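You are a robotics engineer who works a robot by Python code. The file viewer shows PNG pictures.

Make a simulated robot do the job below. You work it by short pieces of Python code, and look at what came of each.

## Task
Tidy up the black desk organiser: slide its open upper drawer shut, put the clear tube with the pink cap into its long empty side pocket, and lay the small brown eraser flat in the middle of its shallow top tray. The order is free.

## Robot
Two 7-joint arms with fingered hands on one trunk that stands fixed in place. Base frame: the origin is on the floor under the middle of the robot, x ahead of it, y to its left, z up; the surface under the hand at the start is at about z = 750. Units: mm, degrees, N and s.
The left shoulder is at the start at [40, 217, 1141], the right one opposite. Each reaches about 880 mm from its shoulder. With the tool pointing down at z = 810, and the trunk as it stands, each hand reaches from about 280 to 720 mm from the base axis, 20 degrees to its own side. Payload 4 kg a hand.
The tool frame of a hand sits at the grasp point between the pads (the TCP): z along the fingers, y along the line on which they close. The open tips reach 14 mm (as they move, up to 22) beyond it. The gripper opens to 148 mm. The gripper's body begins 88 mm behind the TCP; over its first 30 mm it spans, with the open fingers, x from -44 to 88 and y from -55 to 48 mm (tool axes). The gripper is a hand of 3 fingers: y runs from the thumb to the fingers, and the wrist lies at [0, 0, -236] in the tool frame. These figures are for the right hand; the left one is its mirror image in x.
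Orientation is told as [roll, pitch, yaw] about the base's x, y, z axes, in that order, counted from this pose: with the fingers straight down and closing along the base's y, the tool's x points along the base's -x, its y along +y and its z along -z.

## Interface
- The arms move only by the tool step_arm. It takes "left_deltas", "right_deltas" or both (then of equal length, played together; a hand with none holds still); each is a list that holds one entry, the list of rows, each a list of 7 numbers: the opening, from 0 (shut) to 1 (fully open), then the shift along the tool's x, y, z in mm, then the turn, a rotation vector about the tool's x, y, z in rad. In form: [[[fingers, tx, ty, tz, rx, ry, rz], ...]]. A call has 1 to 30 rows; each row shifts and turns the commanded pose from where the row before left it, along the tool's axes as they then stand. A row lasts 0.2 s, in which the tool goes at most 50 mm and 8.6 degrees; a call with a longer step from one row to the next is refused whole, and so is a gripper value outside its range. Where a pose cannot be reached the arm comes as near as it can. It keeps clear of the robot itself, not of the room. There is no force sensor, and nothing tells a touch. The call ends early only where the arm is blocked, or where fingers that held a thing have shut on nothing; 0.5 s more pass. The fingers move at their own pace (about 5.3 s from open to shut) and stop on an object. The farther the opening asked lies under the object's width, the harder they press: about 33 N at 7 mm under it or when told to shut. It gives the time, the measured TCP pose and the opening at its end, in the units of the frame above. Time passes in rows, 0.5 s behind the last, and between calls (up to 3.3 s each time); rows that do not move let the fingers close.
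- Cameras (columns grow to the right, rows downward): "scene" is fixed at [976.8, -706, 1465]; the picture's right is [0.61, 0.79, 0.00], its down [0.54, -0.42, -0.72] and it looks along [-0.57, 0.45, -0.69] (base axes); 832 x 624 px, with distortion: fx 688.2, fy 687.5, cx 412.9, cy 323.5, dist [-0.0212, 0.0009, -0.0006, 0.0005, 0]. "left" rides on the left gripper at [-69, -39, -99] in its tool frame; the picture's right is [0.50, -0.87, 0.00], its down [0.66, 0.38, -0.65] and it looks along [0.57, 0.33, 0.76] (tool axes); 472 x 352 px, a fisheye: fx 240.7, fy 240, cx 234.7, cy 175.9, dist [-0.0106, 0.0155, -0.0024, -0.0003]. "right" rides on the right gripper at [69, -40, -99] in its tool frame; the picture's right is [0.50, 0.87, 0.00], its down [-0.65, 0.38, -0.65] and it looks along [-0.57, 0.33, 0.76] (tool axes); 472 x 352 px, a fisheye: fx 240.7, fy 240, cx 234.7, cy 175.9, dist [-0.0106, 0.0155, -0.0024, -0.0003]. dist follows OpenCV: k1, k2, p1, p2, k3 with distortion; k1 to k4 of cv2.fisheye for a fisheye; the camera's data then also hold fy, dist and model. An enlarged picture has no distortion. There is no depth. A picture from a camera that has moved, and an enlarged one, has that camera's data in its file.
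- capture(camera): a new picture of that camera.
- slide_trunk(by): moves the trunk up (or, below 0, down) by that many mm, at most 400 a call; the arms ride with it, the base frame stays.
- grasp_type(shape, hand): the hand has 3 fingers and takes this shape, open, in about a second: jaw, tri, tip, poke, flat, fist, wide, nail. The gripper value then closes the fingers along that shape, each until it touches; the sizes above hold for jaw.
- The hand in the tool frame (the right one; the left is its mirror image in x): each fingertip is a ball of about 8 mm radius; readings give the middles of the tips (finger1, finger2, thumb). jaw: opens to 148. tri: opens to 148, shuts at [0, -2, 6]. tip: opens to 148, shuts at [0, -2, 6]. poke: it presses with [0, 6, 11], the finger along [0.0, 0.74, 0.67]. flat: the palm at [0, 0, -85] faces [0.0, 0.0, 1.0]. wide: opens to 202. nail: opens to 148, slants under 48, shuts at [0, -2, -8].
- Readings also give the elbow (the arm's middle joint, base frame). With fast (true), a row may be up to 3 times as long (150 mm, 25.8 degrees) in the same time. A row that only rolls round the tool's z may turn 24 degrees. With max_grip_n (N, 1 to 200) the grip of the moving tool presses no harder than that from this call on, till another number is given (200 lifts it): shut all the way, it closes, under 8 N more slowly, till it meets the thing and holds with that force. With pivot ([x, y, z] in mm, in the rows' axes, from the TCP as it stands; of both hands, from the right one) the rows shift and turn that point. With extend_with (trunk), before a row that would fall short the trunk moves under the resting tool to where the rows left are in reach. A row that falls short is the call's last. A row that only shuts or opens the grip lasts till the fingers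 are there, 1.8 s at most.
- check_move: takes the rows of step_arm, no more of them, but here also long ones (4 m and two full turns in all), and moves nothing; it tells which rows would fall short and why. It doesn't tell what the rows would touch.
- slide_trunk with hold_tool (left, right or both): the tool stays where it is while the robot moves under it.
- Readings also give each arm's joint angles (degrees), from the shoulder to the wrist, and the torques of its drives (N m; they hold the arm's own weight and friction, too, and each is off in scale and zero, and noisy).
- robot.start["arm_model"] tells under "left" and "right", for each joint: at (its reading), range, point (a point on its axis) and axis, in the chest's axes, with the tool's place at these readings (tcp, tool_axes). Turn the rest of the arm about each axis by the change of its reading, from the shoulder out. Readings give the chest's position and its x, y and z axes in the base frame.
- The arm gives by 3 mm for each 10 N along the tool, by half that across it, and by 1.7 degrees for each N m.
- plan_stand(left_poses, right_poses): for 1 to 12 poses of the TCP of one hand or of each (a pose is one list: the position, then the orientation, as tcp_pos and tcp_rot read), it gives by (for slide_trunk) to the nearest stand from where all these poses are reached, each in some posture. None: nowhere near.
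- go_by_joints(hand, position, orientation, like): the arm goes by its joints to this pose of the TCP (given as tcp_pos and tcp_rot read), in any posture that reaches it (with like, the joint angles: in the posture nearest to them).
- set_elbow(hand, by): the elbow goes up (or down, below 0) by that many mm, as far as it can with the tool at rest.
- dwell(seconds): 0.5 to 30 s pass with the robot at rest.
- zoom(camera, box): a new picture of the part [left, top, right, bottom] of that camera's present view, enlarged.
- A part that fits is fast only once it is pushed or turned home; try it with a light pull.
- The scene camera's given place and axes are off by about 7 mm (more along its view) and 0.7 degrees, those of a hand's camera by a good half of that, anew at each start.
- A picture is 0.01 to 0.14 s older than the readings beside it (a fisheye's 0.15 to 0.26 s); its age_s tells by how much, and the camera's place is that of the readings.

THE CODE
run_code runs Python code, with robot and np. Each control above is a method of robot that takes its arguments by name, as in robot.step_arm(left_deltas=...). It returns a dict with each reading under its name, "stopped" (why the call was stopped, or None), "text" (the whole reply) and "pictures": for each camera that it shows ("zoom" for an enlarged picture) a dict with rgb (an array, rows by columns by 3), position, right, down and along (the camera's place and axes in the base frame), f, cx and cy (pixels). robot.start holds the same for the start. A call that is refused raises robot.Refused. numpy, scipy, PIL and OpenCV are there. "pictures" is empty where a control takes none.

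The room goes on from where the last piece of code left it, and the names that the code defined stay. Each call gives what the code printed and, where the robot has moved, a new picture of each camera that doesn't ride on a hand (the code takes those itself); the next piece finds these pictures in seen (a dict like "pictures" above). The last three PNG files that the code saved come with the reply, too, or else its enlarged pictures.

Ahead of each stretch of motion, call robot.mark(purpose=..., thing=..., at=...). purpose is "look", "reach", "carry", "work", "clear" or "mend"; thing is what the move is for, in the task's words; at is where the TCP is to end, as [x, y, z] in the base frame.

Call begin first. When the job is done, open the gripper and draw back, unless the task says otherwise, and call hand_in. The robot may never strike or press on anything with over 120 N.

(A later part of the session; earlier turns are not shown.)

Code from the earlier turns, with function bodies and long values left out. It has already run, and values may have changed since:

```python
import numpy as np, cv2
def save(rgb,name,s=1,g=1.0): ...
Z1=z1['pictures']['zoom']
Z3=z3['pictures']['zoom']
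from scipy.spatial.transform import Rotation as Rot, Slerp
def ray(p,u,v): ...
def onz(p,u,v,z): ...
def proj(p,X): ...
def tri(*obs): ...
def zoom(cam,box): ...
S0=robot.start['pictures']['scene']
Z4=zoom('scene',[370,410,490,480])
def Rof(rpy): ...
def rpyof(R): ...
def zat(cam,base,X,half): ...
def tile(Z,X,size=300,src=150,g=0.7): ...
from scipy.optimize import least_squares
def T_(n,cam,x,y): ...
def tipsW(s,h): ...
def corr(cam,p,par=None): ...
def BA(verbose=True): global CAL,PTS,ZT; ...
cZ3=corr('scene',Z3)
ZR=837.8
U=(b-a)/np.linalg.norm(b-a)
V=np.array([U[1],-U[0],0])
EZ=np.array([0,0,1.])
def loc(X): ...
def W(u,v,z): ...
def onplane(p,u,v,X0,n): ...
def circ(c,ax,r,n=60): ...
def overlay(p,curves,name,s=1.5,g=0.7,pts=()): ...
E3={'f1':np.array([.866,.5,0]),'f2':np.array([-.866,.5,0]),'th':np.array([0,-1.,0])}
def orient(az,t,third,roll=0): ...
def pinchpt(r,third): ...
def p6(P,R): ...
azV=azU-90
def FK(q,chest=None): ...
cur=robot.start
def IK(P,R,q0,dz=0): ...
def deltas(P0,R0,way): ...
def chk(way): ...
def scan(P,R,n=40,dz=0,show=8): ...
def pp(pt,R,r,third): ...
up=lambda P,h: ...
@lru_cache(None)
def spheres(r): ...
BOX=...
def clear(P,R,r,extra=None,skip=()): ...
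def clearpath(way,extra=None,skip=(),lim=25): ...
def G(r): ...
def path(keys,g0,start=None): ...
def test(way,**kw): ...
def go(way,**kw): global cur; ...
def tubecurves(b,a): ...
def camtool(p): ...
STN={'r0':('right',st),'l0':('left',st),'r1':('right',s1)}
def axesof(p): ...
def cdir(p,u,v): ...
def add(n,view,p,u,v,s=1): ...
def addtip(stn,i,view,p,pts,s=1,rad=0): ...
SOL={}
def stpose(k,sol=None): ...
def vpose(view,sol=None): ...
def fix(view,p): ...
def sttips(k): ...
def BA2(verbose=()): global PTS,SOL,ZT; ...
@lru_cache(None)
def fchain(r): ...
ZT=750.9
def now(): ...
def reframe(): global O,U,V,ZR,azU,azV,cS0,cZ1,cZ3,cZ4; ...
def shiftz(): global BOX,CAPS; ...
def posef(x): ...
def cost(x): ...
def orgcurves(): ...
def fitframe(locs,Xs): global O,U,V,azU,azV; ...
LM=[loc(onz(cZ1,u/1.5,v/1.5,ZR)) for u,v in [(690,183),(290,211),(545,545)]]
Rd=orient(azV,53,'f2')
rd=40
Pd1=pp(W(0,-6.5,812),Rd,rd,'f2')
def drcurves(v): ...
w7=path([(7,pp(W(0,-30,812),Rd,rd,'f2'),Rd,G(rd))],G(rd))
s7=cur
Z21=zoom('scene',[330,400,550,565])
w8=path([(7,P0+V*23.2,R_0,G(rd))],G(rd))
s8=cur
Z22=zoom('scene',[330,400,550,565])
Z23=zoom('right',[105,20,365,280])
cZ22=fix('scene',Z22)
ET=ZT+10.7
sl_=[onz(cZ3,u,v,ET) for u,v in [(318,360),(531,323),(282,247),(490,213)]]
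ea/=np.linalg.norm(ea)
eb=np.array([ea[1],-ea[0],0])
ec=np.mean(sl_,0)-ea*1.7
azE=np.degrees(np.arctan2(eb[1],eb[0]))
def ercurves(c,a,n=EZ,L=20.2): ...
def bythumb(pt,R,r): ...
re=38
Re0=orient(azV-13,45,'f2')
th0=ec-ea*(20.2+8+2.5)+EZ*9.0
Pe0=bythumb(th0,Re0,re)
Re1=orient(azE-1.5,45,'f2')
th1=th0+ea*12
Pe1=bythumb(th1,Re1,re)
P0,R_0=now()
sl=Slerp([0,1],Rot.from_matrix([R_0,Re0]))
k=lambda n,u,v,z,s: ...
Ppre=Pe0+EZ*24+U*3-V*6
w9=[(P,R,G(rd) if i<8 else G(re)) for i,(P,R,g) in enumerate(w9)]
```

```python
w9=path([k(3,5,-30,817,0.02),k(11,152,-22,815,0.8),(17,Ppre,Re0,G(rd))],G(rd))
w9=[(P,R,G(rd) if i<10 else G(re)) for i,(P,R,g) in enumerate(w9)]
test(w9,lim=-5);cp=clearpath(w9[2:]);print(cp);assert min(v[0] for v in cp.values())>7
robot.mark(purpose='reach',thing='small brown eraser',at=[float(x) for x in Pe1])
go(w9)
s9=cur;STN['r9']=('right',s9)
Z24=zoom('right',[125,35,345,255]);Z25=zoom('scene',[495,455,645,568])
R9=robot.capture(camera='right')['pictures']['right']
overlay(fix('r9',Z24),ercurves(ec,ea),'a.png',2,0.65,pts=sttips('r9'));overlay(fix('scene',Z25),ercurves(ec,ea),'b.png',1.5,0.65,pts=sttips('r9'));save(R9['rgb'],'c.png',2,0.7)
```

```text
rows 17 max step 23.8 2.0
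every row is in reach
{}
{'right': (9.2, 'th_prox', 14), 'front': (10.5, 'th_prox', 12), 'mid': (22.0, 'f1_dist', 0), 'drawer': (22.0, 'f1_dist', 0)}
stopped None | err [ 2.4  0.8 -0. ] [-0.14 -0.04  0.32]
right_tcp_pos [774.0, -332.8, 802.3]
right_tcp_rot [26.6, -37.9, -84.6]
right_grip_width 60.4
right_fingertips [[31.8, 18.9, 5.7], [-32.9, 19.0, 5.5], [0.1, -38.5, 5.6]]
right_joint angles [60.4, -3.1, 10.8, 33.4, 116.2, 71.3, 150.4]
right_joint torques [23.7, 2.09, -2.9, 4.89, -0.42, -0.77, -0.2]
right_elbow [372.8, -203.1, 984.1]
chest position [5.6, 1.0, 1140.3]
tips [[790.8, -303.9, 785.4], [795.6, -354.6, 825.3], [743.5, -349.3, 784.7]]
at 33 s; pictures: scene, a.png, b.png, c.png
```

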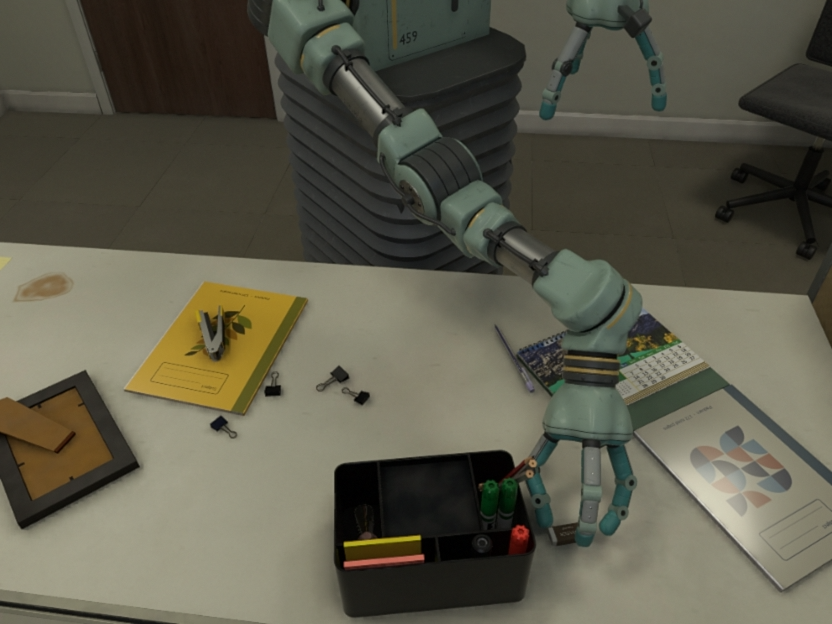

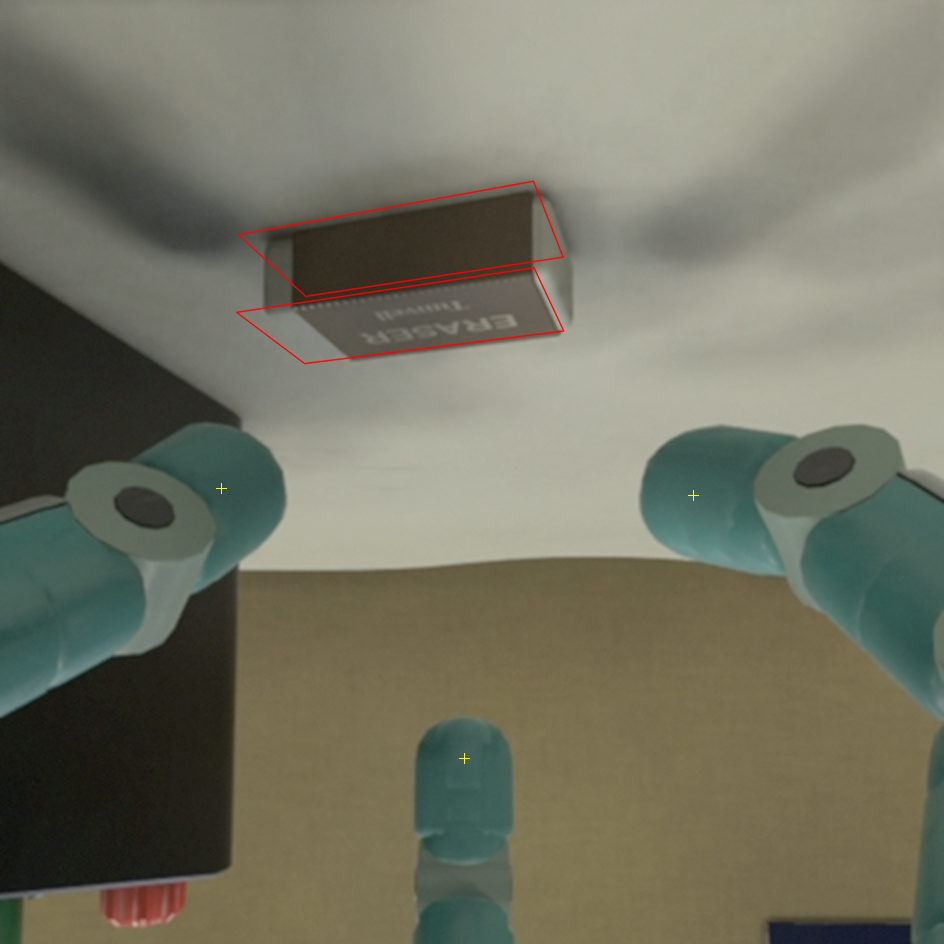

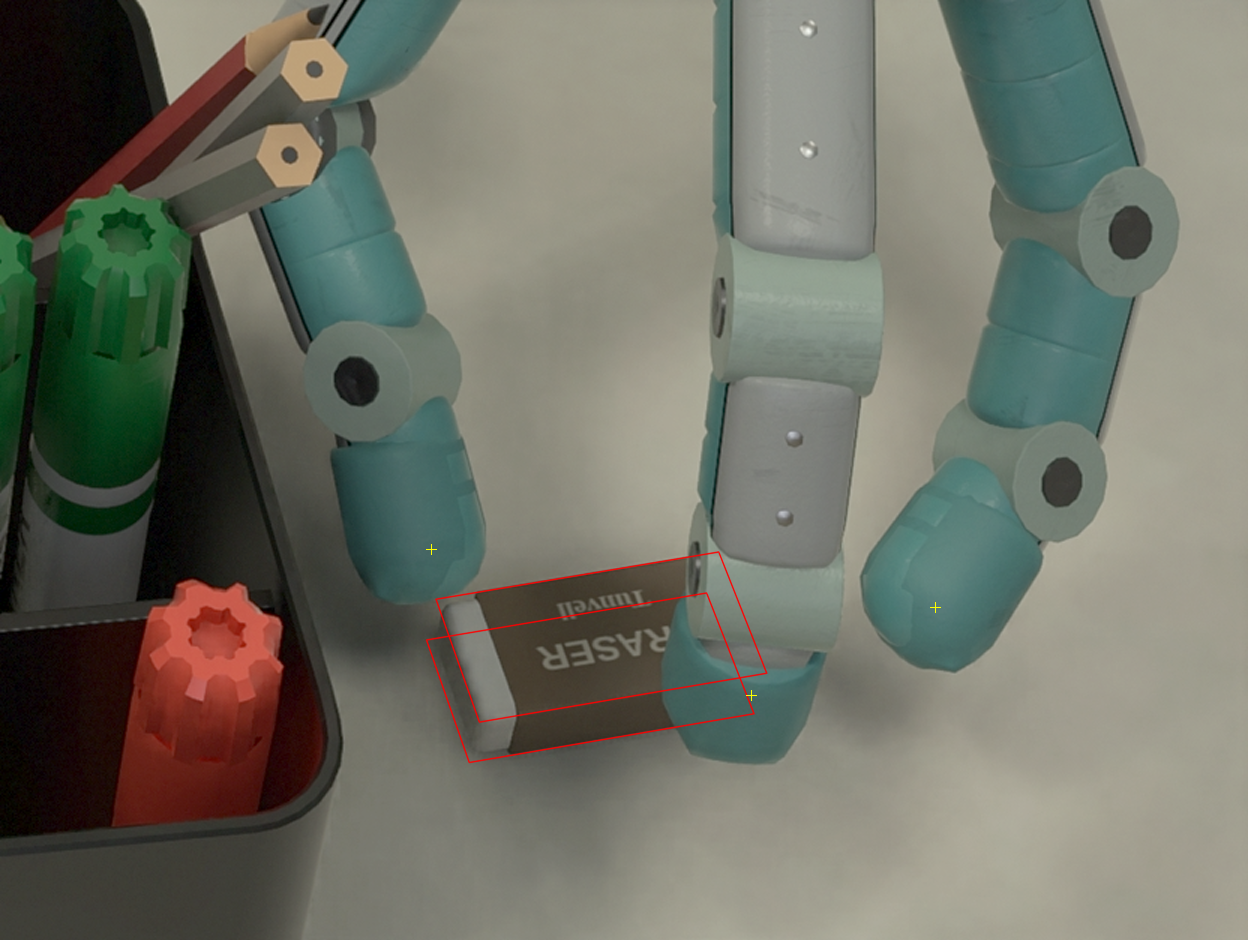

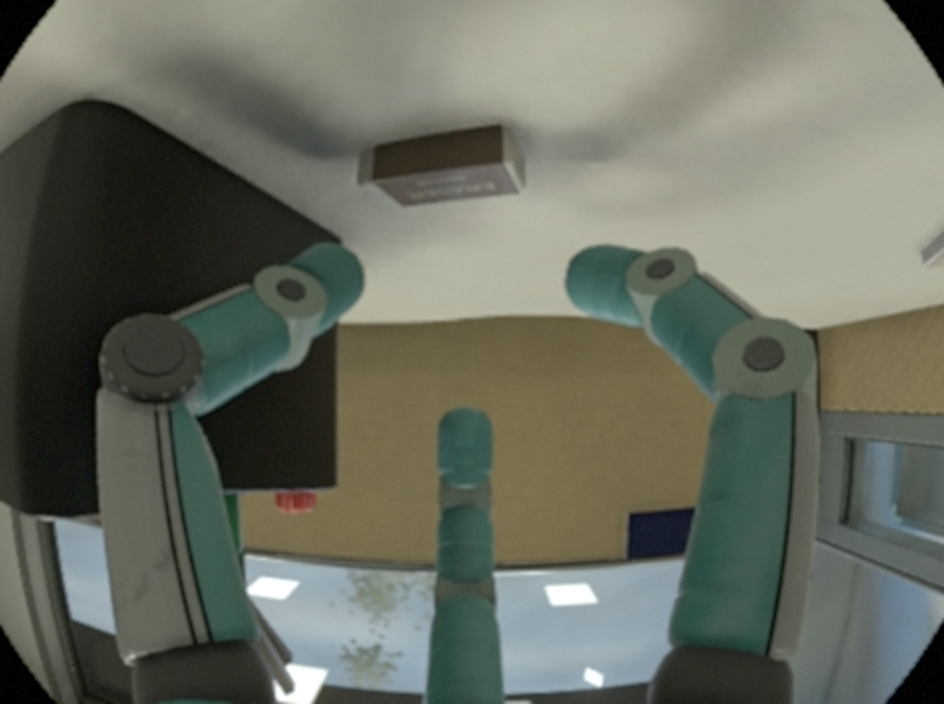

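```python
for n,a,b in (('eFL',(282,247),(294,306)),('eFR',(490,213),(532,268)),('eBL',(318,360),(352,360)),('eBR',(531,323),(561,333))):
    add(n,'scene',Z3,*a);add(n,'r9',Z24,*b,2)
addtip('r9',2,'scene',Z25,[(486,540),(470,583),(430,603)],1.5,8.2)
addtip('r9',0,'scene',Z25,[(861,595),(880,645),(920,668)],1.5,8.2)
addtip('r9',1,'scene',Z25,[(662,690),(812,700)],1.5,8.2)
addtip('r9',2,'r9',Z24,[(205,422),(250,435),(275,460),(287,495),(272,540)],2,8.2)
addtip('r9',0,'r9',Z24,[(720,425),(680,433),(652,458),(640,495),(655,535)],2,8.2)
addtip('r9',1,'r9',Z24,[(463,717),(425,732),(414,765),(502,732),(512,765)],2,8.2)
for k_ in ('r5','r6','r7','r8'): STN.pop(k_,None)
BA2(verbose=('eFL','eFR','eBL','eBR','divR'))
cZ1,cZ3,cZ4,cS0,cZ22=[fix('scene',p) for p in (Z1,Z3,Z4,S0,Z22)];ZR=PTS['divR'][2]
fitframe(LM,[onz(cZ22,u/1.5,v/1.5,ZR) for u,v in [(785,303),(271,343),(601,768)]])
E=[PTS[n] for n in ('eBL','eBR','eFL','eFR')]
ea=(E[1]-E[0])+(E[3]-E[2]);ea[2]=0;ea/=np.linalg.norm(ea);eb=np.array([ea[1],-ea[0],0]);azE=np.degrees(np.arctan2(eb[1],eb[0]))
c24=fix('r9',Z24)
print('bottom front',[onplane(c24,u/2,v/2,(E[2]+E[3])/2,eb).round(1) for u,v in ((293,236),(533,191))],'back',[onplane(cZ3,u,v,(E[0]+E[1])/2,eb).round(1) for u,v in ((312,396),(522,359))])
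ec=np.mean(E,0)-ea*1.7;print(ec,azE,loc(ec));ec[2]-=10.7
print(sttips('r9').round(1))
overlay(c24,ercurves(ec,ea),'a.png',2,0.65,pts=sttips('r9'));
```

```text
divR [ 651.4 -375.8  839.3] [('scene', 0.2), ('r0', 0.1)]
eFL [ 745.2 -337.   762.2] [('scene', 0.3), ('r9', 0.1)]
eFR [ 760.2 -308.5  762. ] [('scene', 0.1), ('r9', 0.0)]
eBL [ 761.5 -346.3  762.3] [('scene', 0.5), ('r9', 0.1)]
eBR [ 776.6 -317.4  762.3] [('scene', 0.1), ('r9', 0.0)]
tip resid max/mean 2.27 0.53
{'scene': [-1.84, 0.66, 3.96, 0.35, -0.37, 0.51], 'right': [1.03, -3.79, 3.6, 0.25, 0.01, 0.01], 'left': [1.06, 2.33, -4.5, 0.24, 0.17, 0.11], 'r0': [-0.13, 0.23, 0.28, -0.08, -0.07, 0.09], 'l0': [0.13, -1.3, 0.93, -0.05, -0.03, 0.05], 'r1': [0.81, 0.43, -1.0, 0.04, 0.05, 0.02], 'r2': [-0.72, 0.3, 0.72, 0.07, -0.04, -0.06], 'r3': [1.24, 0.12, -0.64, -0.02, 0.02, 0.02], 'r4': [-0.12, 0.71, -0.46, 0.05, -0.03, -0.02], 'r9': [-1.0, -0.47, 0.13, -0.01, 0.02, -0.01]} ZT 751.34
shift [0.58 0.04 0.05] res 0.25
bottom front [array([ 745.1, -337.3,  752.6]), array([ 760.3, -308.4,  752.4])] back [array([ 761.5, -346.3,  752. ]), array([ 776.7, -317.2,  751.9])]
[ 760.1080491  -328.81332524  762.24267666] -27.665233206143576 [155.7  64.  762.2]
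[[ 789.8 -304.4  785.5]
 [ 794.6 -355.1  825.5]
 [ 742.5 -349.8  784.8]]
at 33 s; pictures: a.png
```

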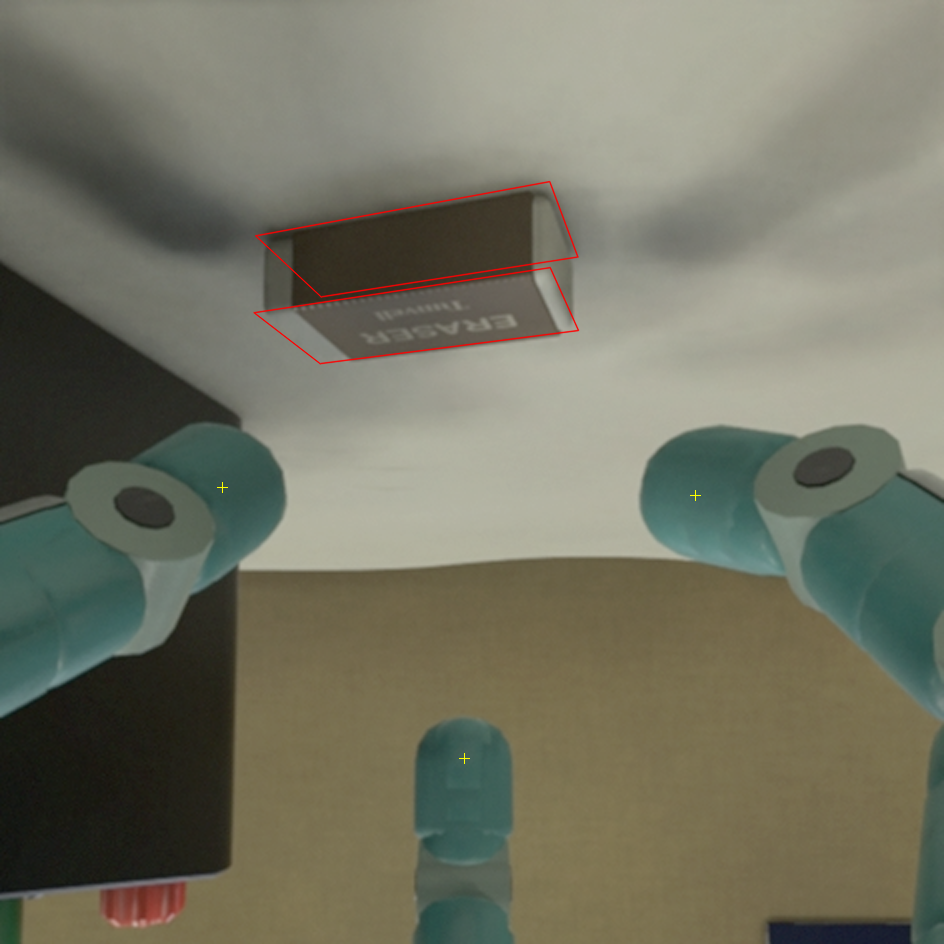

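```python
OFF=SOL['r9'][:3].copy();ZT=751.8;ec[2]=ZT
th0=ec-ea*(19.9+8+2.5)+EZ*8.8
Re0=orient(azV-12,45,'f2');Pe0=bythumb(th0,Re0,38.4)
Re1=orient(azE-1.5,45,'f2');th1=th0+ea*12;Pe1=bythumb(th1,Re1,38.4)
wa=path([(5,Pe0,Re0,G(re))],G(re))
sl=Slerp([0,1],Rot.from_matrix([Re0,Re1]))
wb=[]
for i in range(1,8):
    s=i/7;s=s*s*(3-2*s);R=sl(s).as_matrix();wb.append((bythumb(th0+(th1-th0)*s,R,38.4),R,G(re)))
test(wa+wb)
go(wa+wb)
s10=cur;STN['r10']=('right',s10)
Z26=zoom('right',[135,65,335,265]);Z27=zoom('scene',[510,475,650,580])
ec1=ec+ea*9.5
overlay(fix('r10',Z26),ercurves(ec1,ea),'a.png',2,0.65,pts=sttips('r10'));overlay(fix('scene',Z27),ercurves(ec1,ea)+orgcurves(),'b.png',1.5,0.65,pts=sttips('r10'));
```

```text
rows 12 max step 7.3 3.3
every row is in reach
{'table': (0.9, 'th_dist', 4), 'right': (6.3, 'th_prox', 4), 'front': (14.7, 'th_prox', 0)}
stopped None | err [-2.1 -0.2 -0.8] [-0.18  0.07 -0.3 ]
right_tcp_pos [774.8, -320.3, 777.5]
right_tcp_rot [26.4, -37.9, -68.6]
right_grip_width 60.4
right_fingertips [[31.8, 18.9, 5.7], [-32.9, 19.0, 5.5], [0.1, -38.5, 5.6]]
right_joint angles [52.3, -2.5, 12.9, 46.5, 131.9, 65.7, 128.4]
right_joint torques [21.51, 1.39, -3.18, 5.54, -0.26, -0.64, -0.3]
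right_elbow [349.7, -206.8, 942.3]
chest position [6.4, -0.4, 1139.8]
tips [[783.0, -287.9, 760.6], [801.6, -335.4, 800.5], [749.9, -344.6, 760.0]]
at 37 s; pictures: scene, a.png, b.png
```

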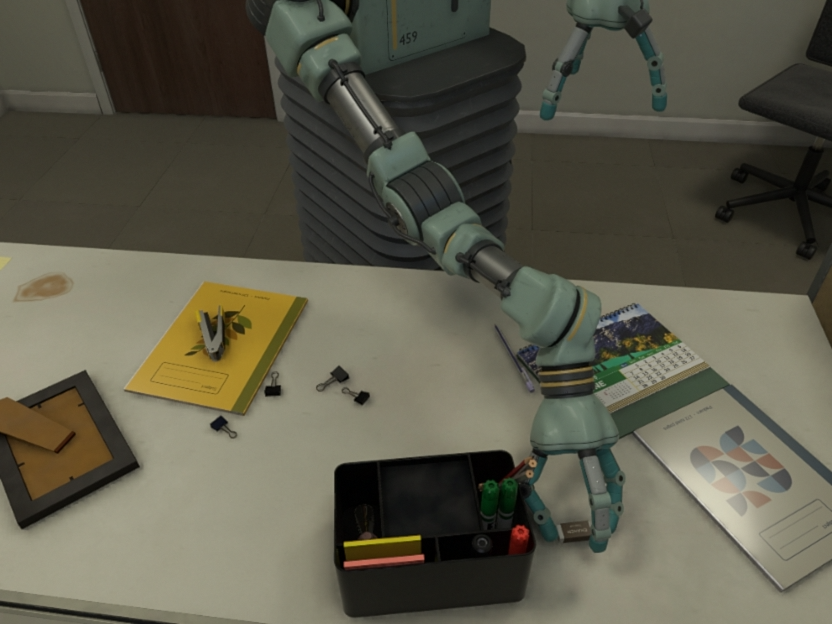

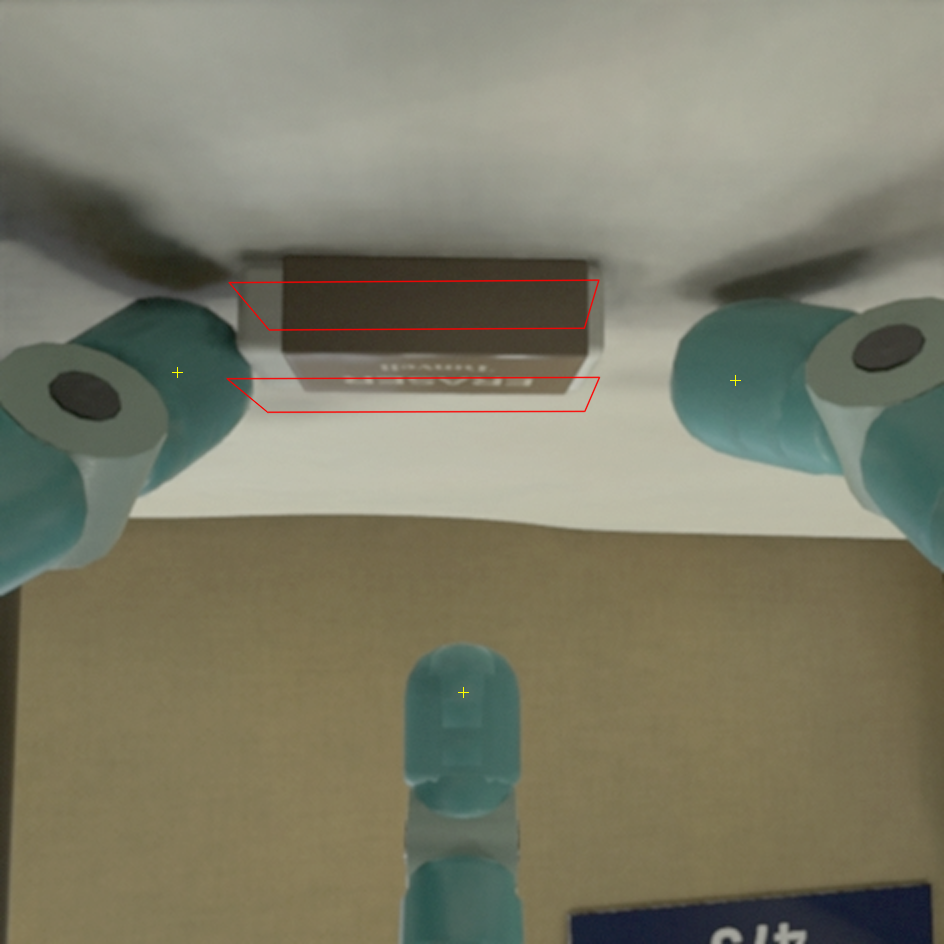

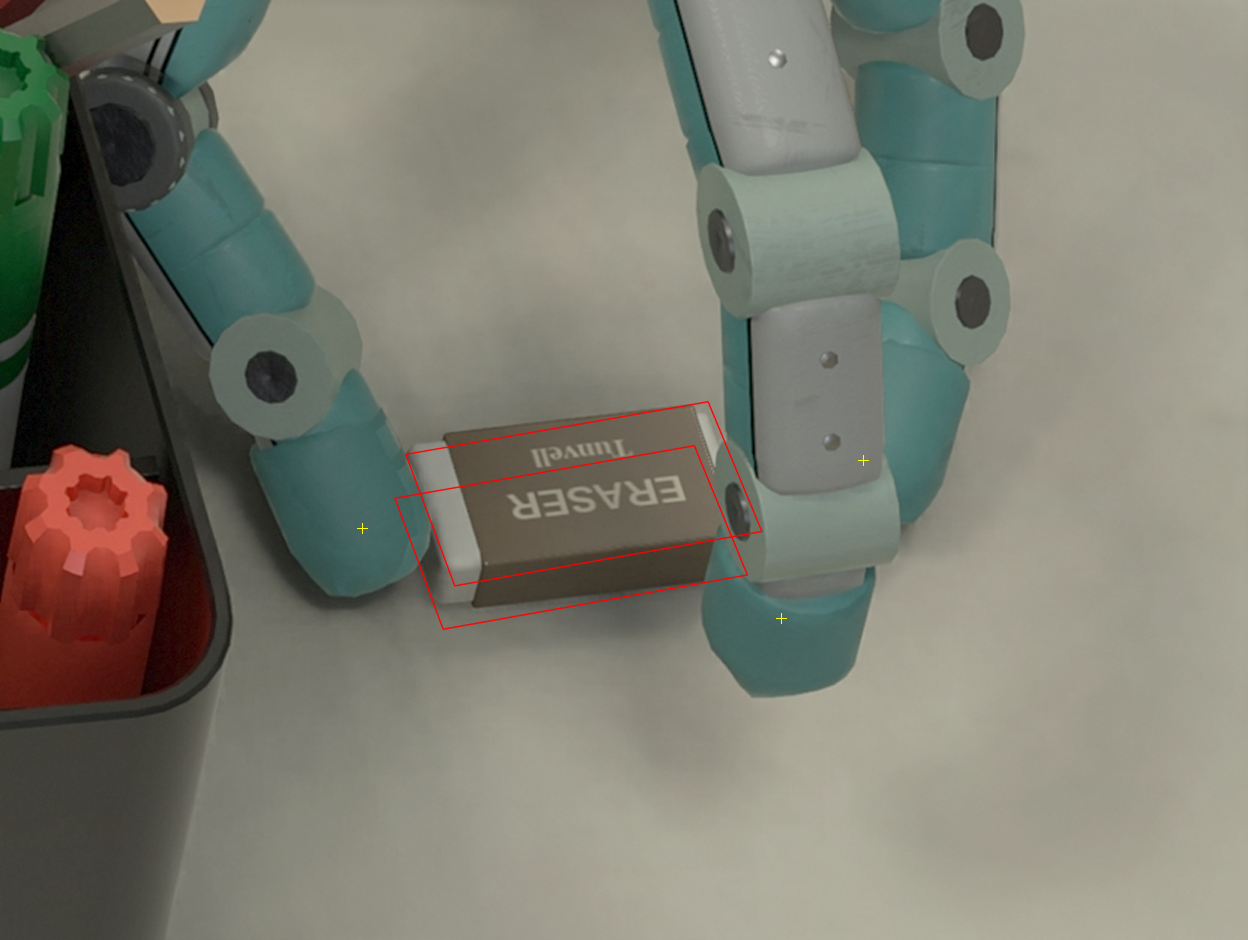

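```python
c27=fix('scene',Z27)
FL,FR,BL=[onz(c27,u/1.5,v/1.5,762.2) for u,v in ((444,433),(693,405),(482,563))]
ea1=(FR-FL)/np.linalg.norm(FR-FL);eb1=np.array([ea1[1],-ea1[0],0]);BR=BL+FR-FL
ec1=(FL+BR)/2-ea1*1.7;ec1[2]=ZT;azE1=np.degrees(np.arctan2(eb1[1],eb1[0]));print(ec1,loc(ec1),azE1,np.linalg.norm(FR-FL),np.linalg.norm(BL-FL))
def fitstation(k,obs,tips=()):
    def f(d):
        sol=dict(SOL);sol[k]=d;o,B=vpose(k,sol);r=list(d/np.array([1.3,1.3,1.3,.15,.15,.15]))
        for X,c in obs:
            y=B.T@(X-o);r+=list((y-c*(y@c))/0.3)
        P,R=stpose(k,sol);o,B=vpose('scene')
        for i,c in tips:
            y=B.T@(P+R@np.array(STN[k][1]['right_fingertips'][i])-o);r.append((np.linalg.norm(y-c*(y@c))-8.2)/0.7)
        return np.array(r)
    s=least_squares(f,np.zeros(6));SOL[k]=s.x;print(k,s.x.round(2),'res',np.abs(s.fun[6:]).max().round(1))
fitstation('r10',[(X,cdir(Z26,u/2,v/2)) for X,(u,v) in zip((FL,FR,BL,BR),((283,351),(587,355),(305,392),(565,394)))],
  [(2,cdir(Z27,u/1.5,v/1.5)) for u,v in ((429,530),(418,568),(385,590))]+[(1,cdir(Z27,u/1.5,v/1.5)) for u,v in ((701,610),(868,610))])
T=sttips('r10');print([((t-ec1)@ea1,(t-ec1)@eb1,t[2]-ZT) for t in T.round(1)])
overlay(fix('r10',Z26),ercurves(ec1,ea1),'a.png',2,0.65,pts=sttips('r10'));
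```

```text
[ 763.16595384 -320.12553124  751.8       ] [164.7  61.8 751.8] -31.326388788532267 32.66150762102793 18.29098202042188
r10 [ 0.17 -0.87  1.79 -0.01  0.03  0.02] res 2.6
[(np.float64(37.174831448825316), np.float64(0.8269339047398485), np.float64(10.5)), (np.float64(6.355203141900464), np.float64(41.35927298137087), np.float64(50.5)), (np.float64(-28.383097136101945), np.float64(1.9793225777031465), np.float64(10.0))]
at 37 s; pictures: a.png
```

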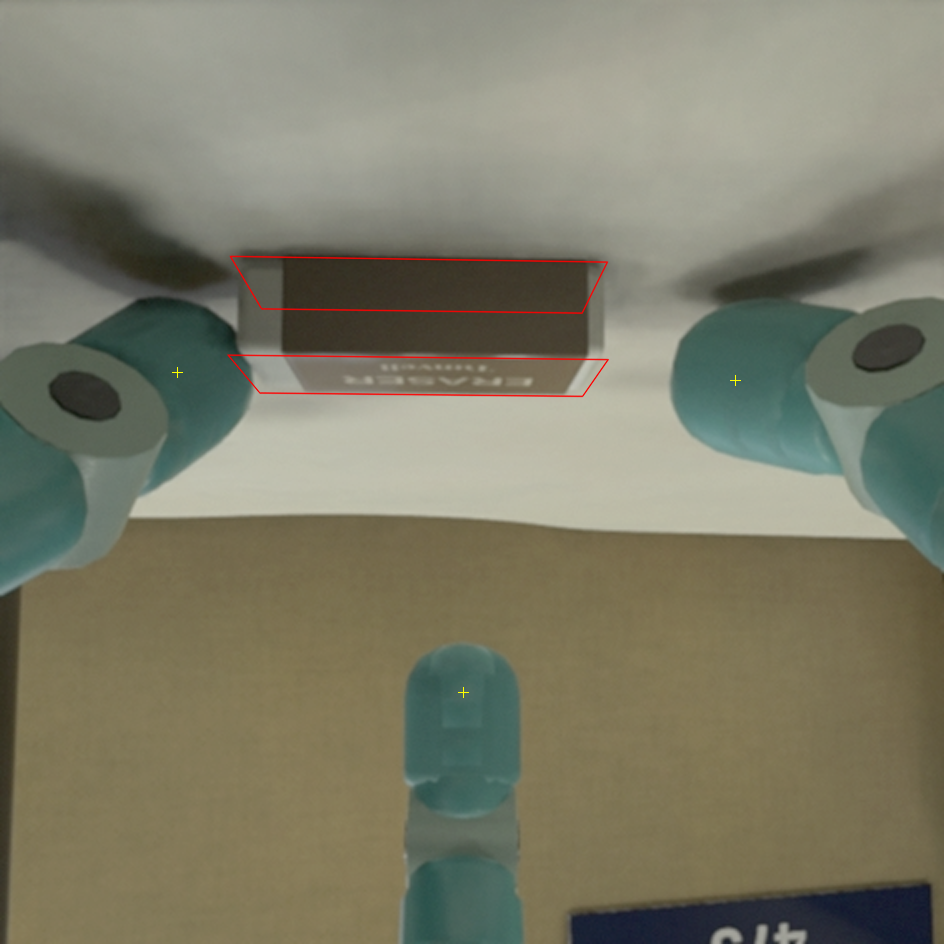

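```python
OFF=SOL['r10'][:3].copy();P0,R_0=now()
wc=[(P0-EZ*dz-eb1*db,R_0,w/148) for dz,db,w in ((1.6,1.3,60),(2.5,2.1,56),(3.3,2.8,52),(4.0,3.4,48),(4.4,3.8,42),(4.4,3.8,42),(4.4,3.8,42),(4.4,3.8,42))]
go(wc,max_grip_n=8)
s11=cur;STN['r11']=('right',s11)
Z28=zoom('right',[135,65,335,265]);Z29=zoom('scene',[510,475,650,580])
overlay(fix('r11',Z28),[],'a.png',2,0.65,pts=sttips('r11'));overlay(fix('scene',Z29),[],'b.png',1.5,0.65,pts=sttips('r11'));
```

```text
stopped None | err [ 0.4 -0.5  2.6] [ 0.03 -0.07  0.16]
right_tcp_pos [772.0, -318.8, 775.7]
right_tcp_rot [26.5, -37.9, -68.5]
right_grip_width 43.5
right_fingertips [[24.4, 15.2, 6.6], [-19.1, 10.5, 3.1], [0.1, -30.6, 6.5]]
right_joint angles [51.4, -2.8, 12.9, 47.7, 131.8, 65.9, 128.1]
right_joint torques [21.53, 1.79, -2.96, 5.34, -0.23, -0.6, -0.24]
right_elbow [343.5, -207.8, 939.3]
chest position [6.3, -0.3, 1139.8]
tips [[780.1, -294.3, 761.4], [787.1, -327.8, 788.9], [753.6, -338.8, 760.3]]
at 39 s; pictures: scene, a.png, b.png
```

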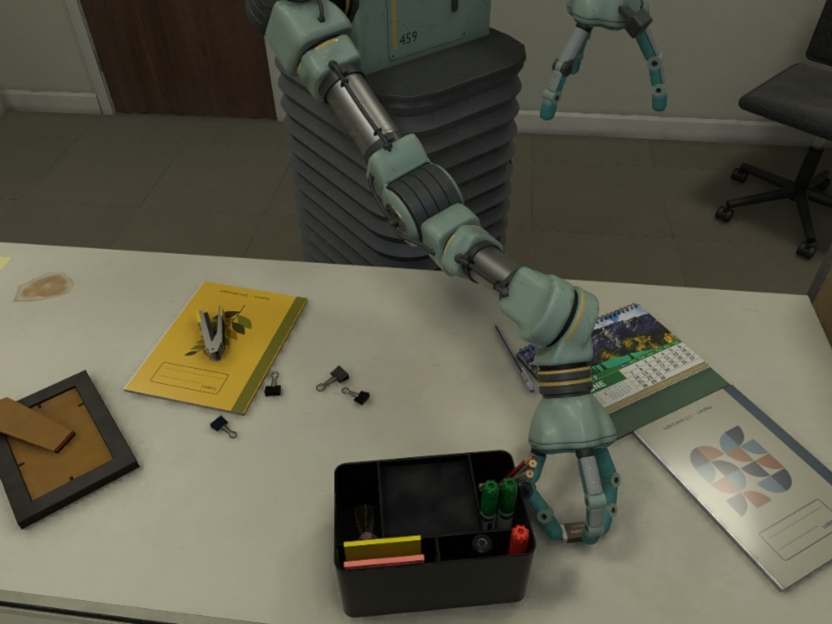

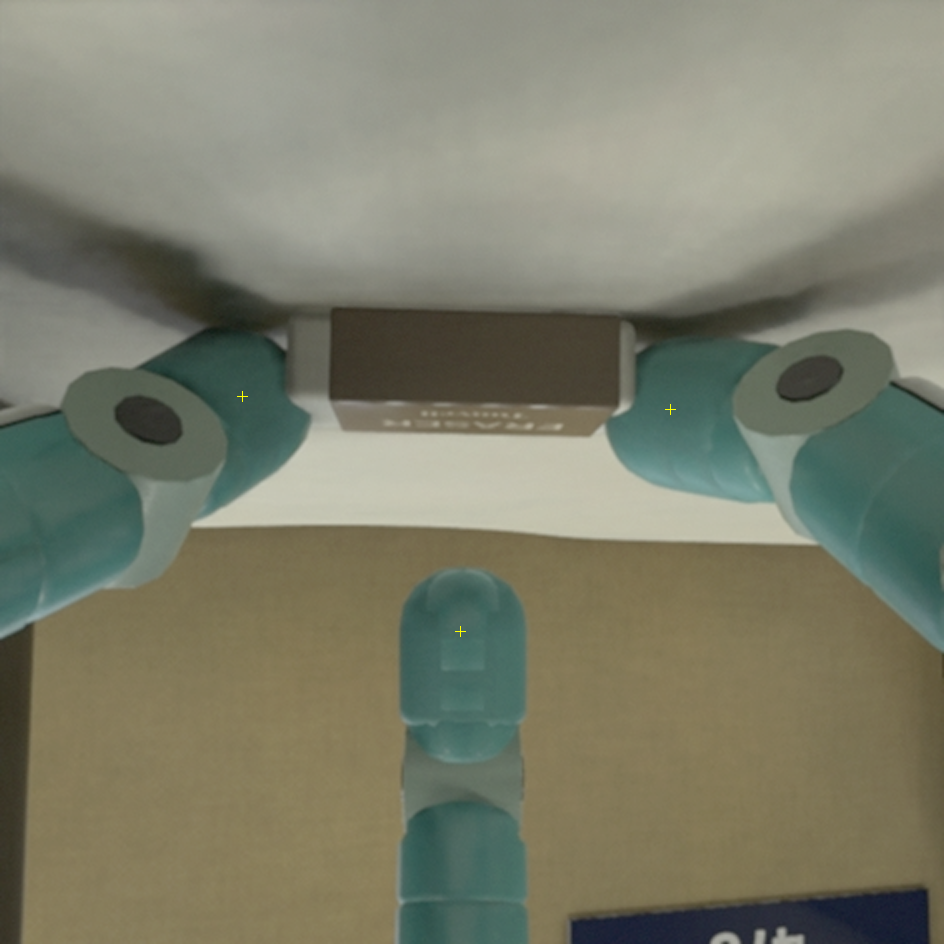

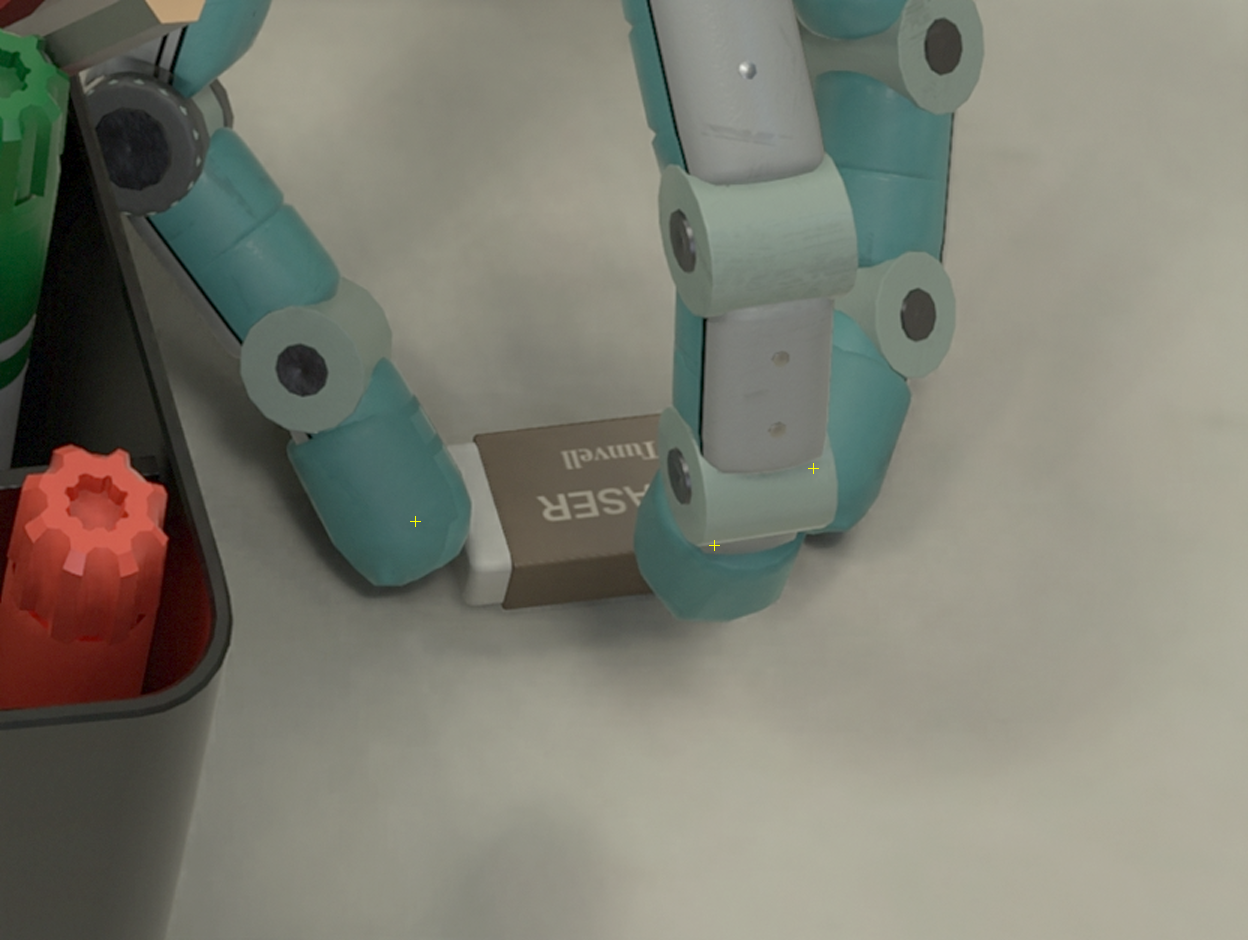

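```python
Rtr=orient(azV,45,'f2');ZF=ZR-11.3
robot.mark(purpose='carry',thing='small brown eraser',at=[float(x) for x in pp(W(0,48.5,ZF+8.5),Rtr,31.5,'f2')])
OFF=np.zeros(3);P0,R_0=now();ge=42/148
go([(P0+EZ*h+U*h*0.15,R_0,ge) for h in (3,9,17,25,30)])
s12=cur;STN['r12']=('right',s12)
Z30=zoom('right',[135,65,335,265]);Z31=zoom('scene',[510,465,650,570])
overlay(fix('r12',Z30),[],'a.png',2,0.65,pts=sttips('r12'));overlay(fix('scene',Z31),[],'b.png',1.5,0.65,pts=sttips('r12'));
```

```text
stopped None | err [-1.5  0.6 -0.8] [0. 0. 0.]
right_tcp_pos [772.9, -314.4, 804.9]
right_tcp_rot [26.5, -37.9, -68.5]
right_grip_width 44.2
right_fingertips [[24.7, 13.8, 5.0], [-17.3, 9.7, 3.1], [0.5, -30.7, 5.3]]
right_joint angles [52.5, -3.6, 12.8, 51.7, 130.3, 71.5, 124.2]
right_joint torques [22.46, 1.55, -3.06, 5.35, -0.16, -0.76, -0.21]
right_elbow [344.7, -199.8, 940.1]
chest position [6.4, -0.4, 1139.8]
tips [[778.9, -290.0, 791.1], [786.9, -322.5, 816.8], [753.5, -333.8, 790.0]]
at 41 s; pictures: scene, a.png, b.png
```

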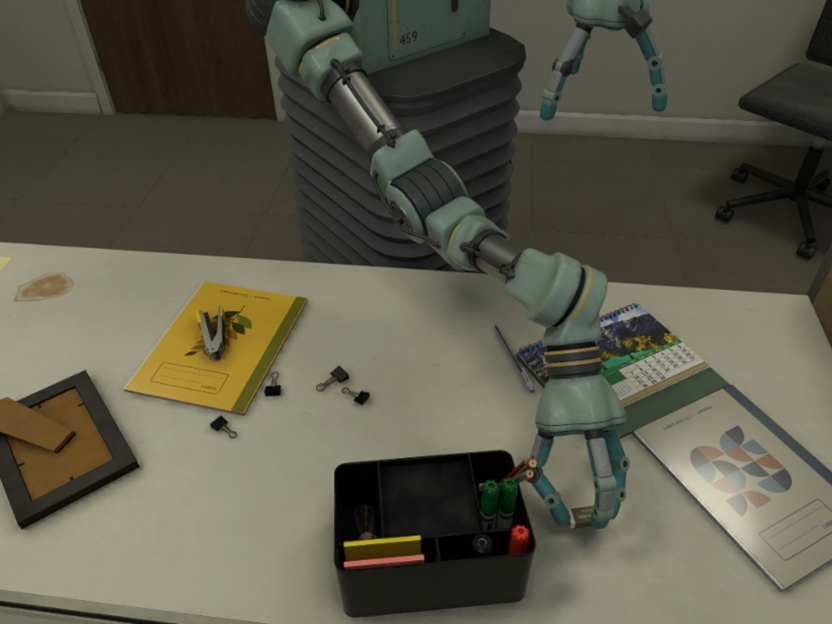

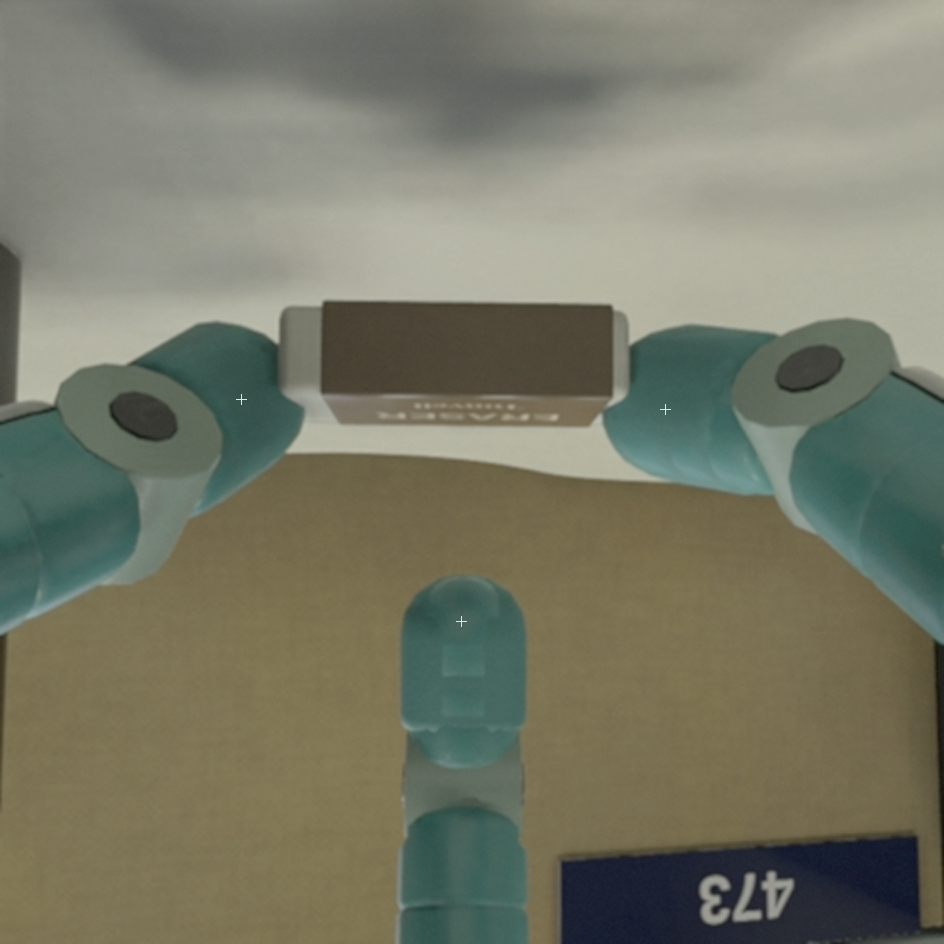

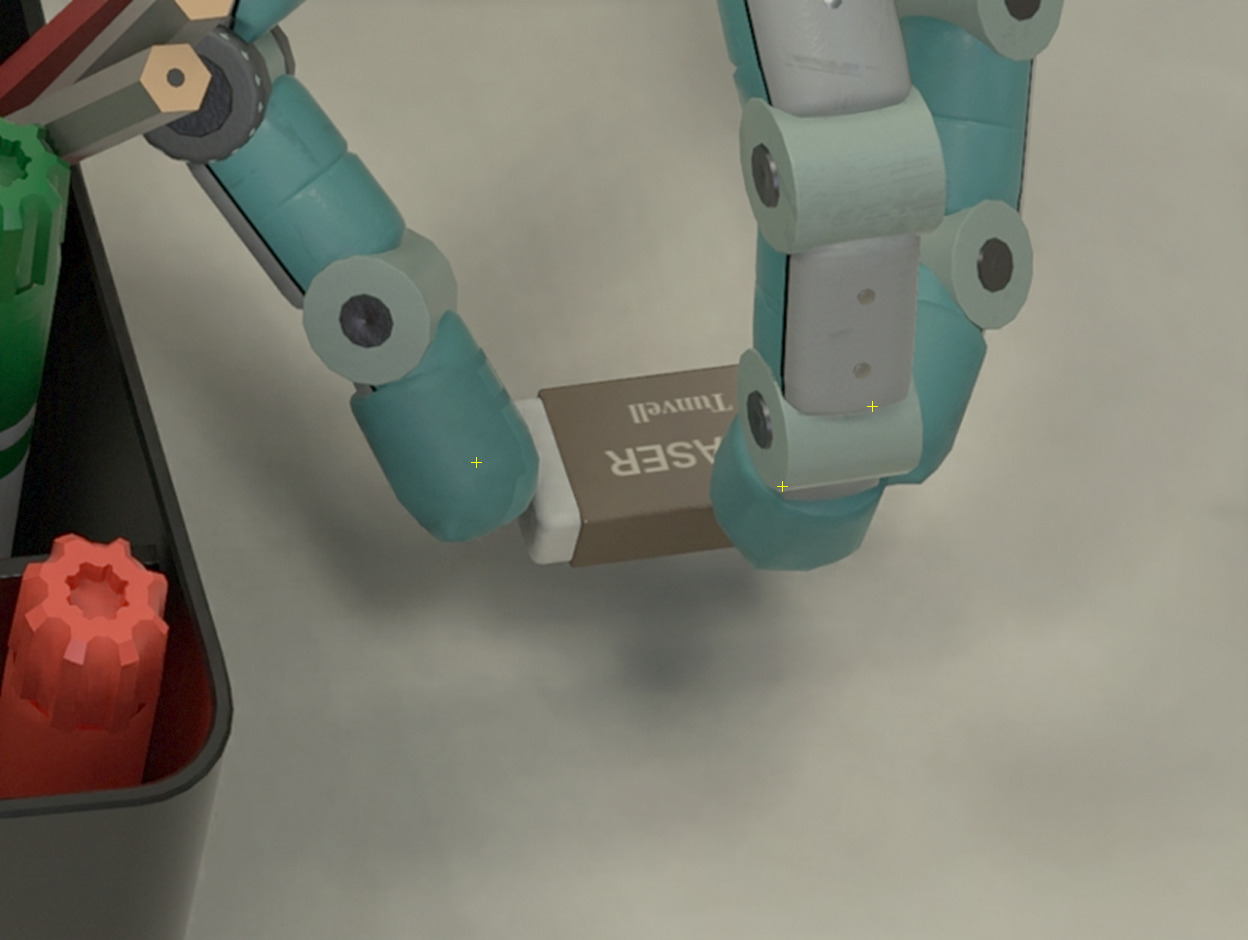

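```python
def eraser_in_tool(k,Z,px):
    P,R=stpose(k);o,B=vpose(k)
    M=np.array([(-14.65,-9.2,10.2),(18.05,-9.2,10.2),(-14.65,9.2,10.2),(18.05,9.2,10.2),(-14.65,-9.2,0.2),(18.05,-9.2,0.2)])
    a=R@np.array([.5,.866,0]);a[2]=0;a/=np.linalg.norm(a);A0=np.stack([a,np.array([a[1],-a[0],0]),EZ],1)
    c0=P+R@pinchpt(31.5,'f2')-8.5*EZ;cs=[cdir(Z,u/2,v/2) for u,v in px]
    def f(x):
        A=Rot.from_rotvec(np.radians(x[3:])).as_matrix()@A0;r=[]
        for m,c in zip(M,cs):
            y=B.T@(c0+x[:3]+A@m-o);r+=list((y-c*(y@c))/0.15)
        return np.array(r+list(x/[2.5,2.5,2.5,6,6,6]))
    x=least_squares(f,np.zeros(6)).x;print('eraser vs pinch',(A0.T@x[:3]).round(1),'rot',(A0.T@x[3:]).round(1))
    return R.T@(c0+x[:3]-P),R.T@Rot.from_rotvec(np.radians(x[3:])).as_matrix()@A0
ect,eAt=eraser_in_tool('r12',Z30,[(322,393),(612,397),(340,423),(589,427),(323,301),(612,305)])
held=np.array([list(ect+eAt@np.array([x,y,z]))+[0.1] for x in (-20,0,20) for y in (-9.3,9.3) for z in (0,10.5)])
OFF=np.array([0.5,-0.5,0.5]);P0,R_0=now()
print('tray floor',loc(onplane(cZ22,500/1.5,363/1.5,W(0,2,0),V)),ZF)
Rtr=orient(azV,45,'f2');byer=lambda u,v,z:W(u,v,z)-Rtr@ect
w13=path([(6,byer(160,0,848),Rtr,ge),(14,byer(22,0,866),Rtr,ge),(20,byer(0,47,ZF+16),Rtr,ge)],ge)
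chkw=[(P,R,G(32)) for P,R,g in w13]
test(w13,lim=-5);cp=clearpath(chkw,held);print(cp)
print(clearpath([(byer(0,48.5,ZF),Rtr,G(38))]))
```

```text
eraser vs pinch [-1.2  1.8 -0.4] rot [-0.7  0.4 -1.1]
tray floor [ -6.    2.  828.1] 828.0021437194976
rows 20 max step 22.6 0.8
every row is in reach
{}
{'right': (10.6, 'f1_mid', 19), 'divL': (11.6, 'th_mid', 19), 'ps': (13.2, 'f1_dist', 19), 'front': (13.4, 'th_prox', 2), 'mid': (15.4, 'held', 19), 'g1': (22.7, 'f1_dist', 19)}
{'right': (-6.0, 'f1_mid', 0), 'divL': (-3.7, 'th_mid', 0), 'mid': (-1.6, 'th_dist', 0), 'ps': (5.2, 'f1_dist', 0), 'front': (7.7, 'th_mid', 0), 'pb': (18.3, 'f1_mid', 0), 'g1': (19.1, 'f1_dist', 0), 'pa': (19.2, 'f1_mid', 0), 'pr': (20.6, 'f1_mid', 0), 'drawer': (21.1, 'th_mid', 0)}
at 41 s; pictures: scene
```

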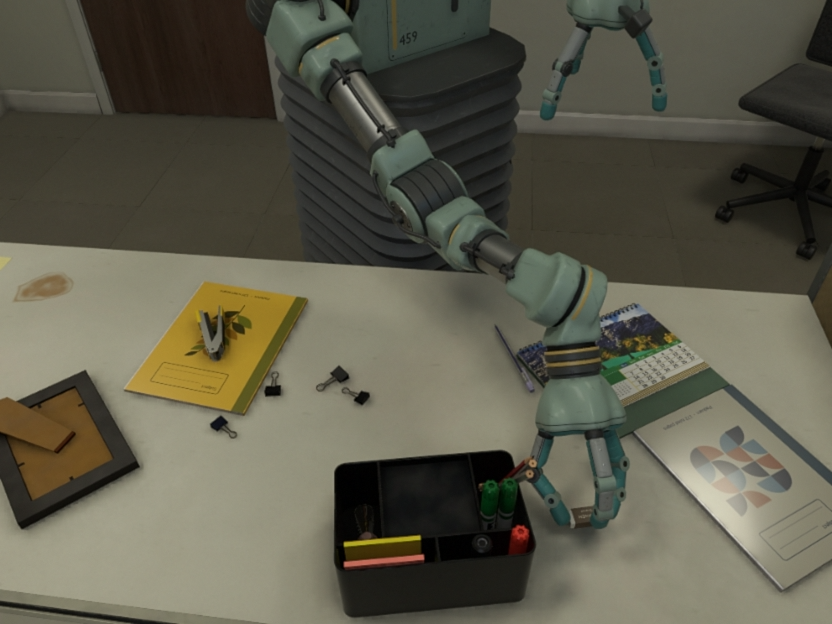

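```python
for t in (40,35,30,25):
    for psi in (0,20,40):
        R=orient(azV+psi,t,'f2');low=(held[:,:3]@R.T)[:,2].min()-(R@ect)[2]
        P=W(-1.2,48,ZF+1.5-low)-R@ect
        a=clearpath([(P,R,G(32))]);b=clearpath([(P+2*EZ,R,G(35.5))])
        wr=P-236*R[:,2]
        print(t,psi,round(low,1),list(a.items())[:2],list(b.items())[:2],np.linalg.norm(wr-[40,-217,1141]).round(0))
```

```text
40 0 -0.9 [('divL', (1.4, 'th_mid', 0)), ('right', (1.4, 'f1_mid', 0))] [('divL', (0.4, 'th_mid', 0)), ('right', (0.4, 'f1_mid', 0))] 536.0
40 20 -0.9 [('divL', (-0.9, 'th_mid', 0)), ('mid', (3.0, 'th_dist', 0))] [('divL', (-1.2, 'th_mid', 0)), ('mid', (3.9, 'th_dist', 0))] 533.0
40 40 -0.9 [('front', (0.5, 'f1_mid', 0)), ('divL', (0.5, 'th_mid', 0))] [('divL', (-0.4, 'th_mid', 0)), ('front', (-0.3, 'f1_mid', 0))] 552.0
35 0 -1.6 [('divL', (2.7, 'th_mid', 0)), ('right', (2.7, 'f1_mid', 0))] [('divL', (2.2, 'th_mid', 0)), ('right', (2.2, 'f1_mid', 0))] 551.0
35 20 -1.6 [('divL', (1.0, 'th_mid', 0)), ('mid', (3.8, 'th_dist', 0))] [('divL', (1.0, 'th_dist', 0)), ('mid', (4.8, 'th_dist', 0))] 548.0
35 40 -1.6 [('divL', (2.6, 'th_mid', 0)), ('front', (2.7, 'f1_mid', 0))] [('divL', (2.0, 'th_mid', 0)), ('front', (2.1, 'f1_mid', 0))] 564.0
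30 0 -2.4 [('divL', (4.1, 'th_mid', 0)), ('right', (4.2, 'f1_mid', 0))] [('divL', (3.9, 'th_dist', 0)), ('right', (4.0, 'f1_dist', 0))] 567.0
30 20 -2.4 [('divL', (2.9, 'th_mid', 0)), ('mid', (4.6, 'th_dist', 0))] [('divL', (2.9, 'th_dist', 0)), ('mid', (5.7, 'th_dist', 0))] 566.0
30 40 -2.4 [('mid', (4.6, 'th_dist', 0)), ('divL', (4.7, 'th_mid', 0))] [('divL', (4.2, 'th_mid', 0)), ('front', (4.4, 'f1_mid', 0))] 578.0
25 0 -3.1 [('mid', (5.3, 'th_dist', 0)), ('divL', (5.5, 'th_mid', 0))] [('divL', (5.3, 'th_dist', 0)), ('right', (5.4, 'f1_dist', 0))] 586.0
25 20 -3.1 [('divL', (4.7, 'th_mid', 0)), ('mid', (5.3, 'th_dist', 0))] [('divL', (4.7, 'th_dist', 0)), ('mid', (6.5, 'th_dist', 0))] 584.0
25 40 -3.1 [('mid', (5.3, 'th_dist', 0)), ('divL', (6.7, 'th_mid', 0))] [('divL', (6.4, 'th_mid', 0)), ('mid', (6.5, 'th_dist', 0))] 594.0
at 41 s; pictures: none, as the robot has not moved
```

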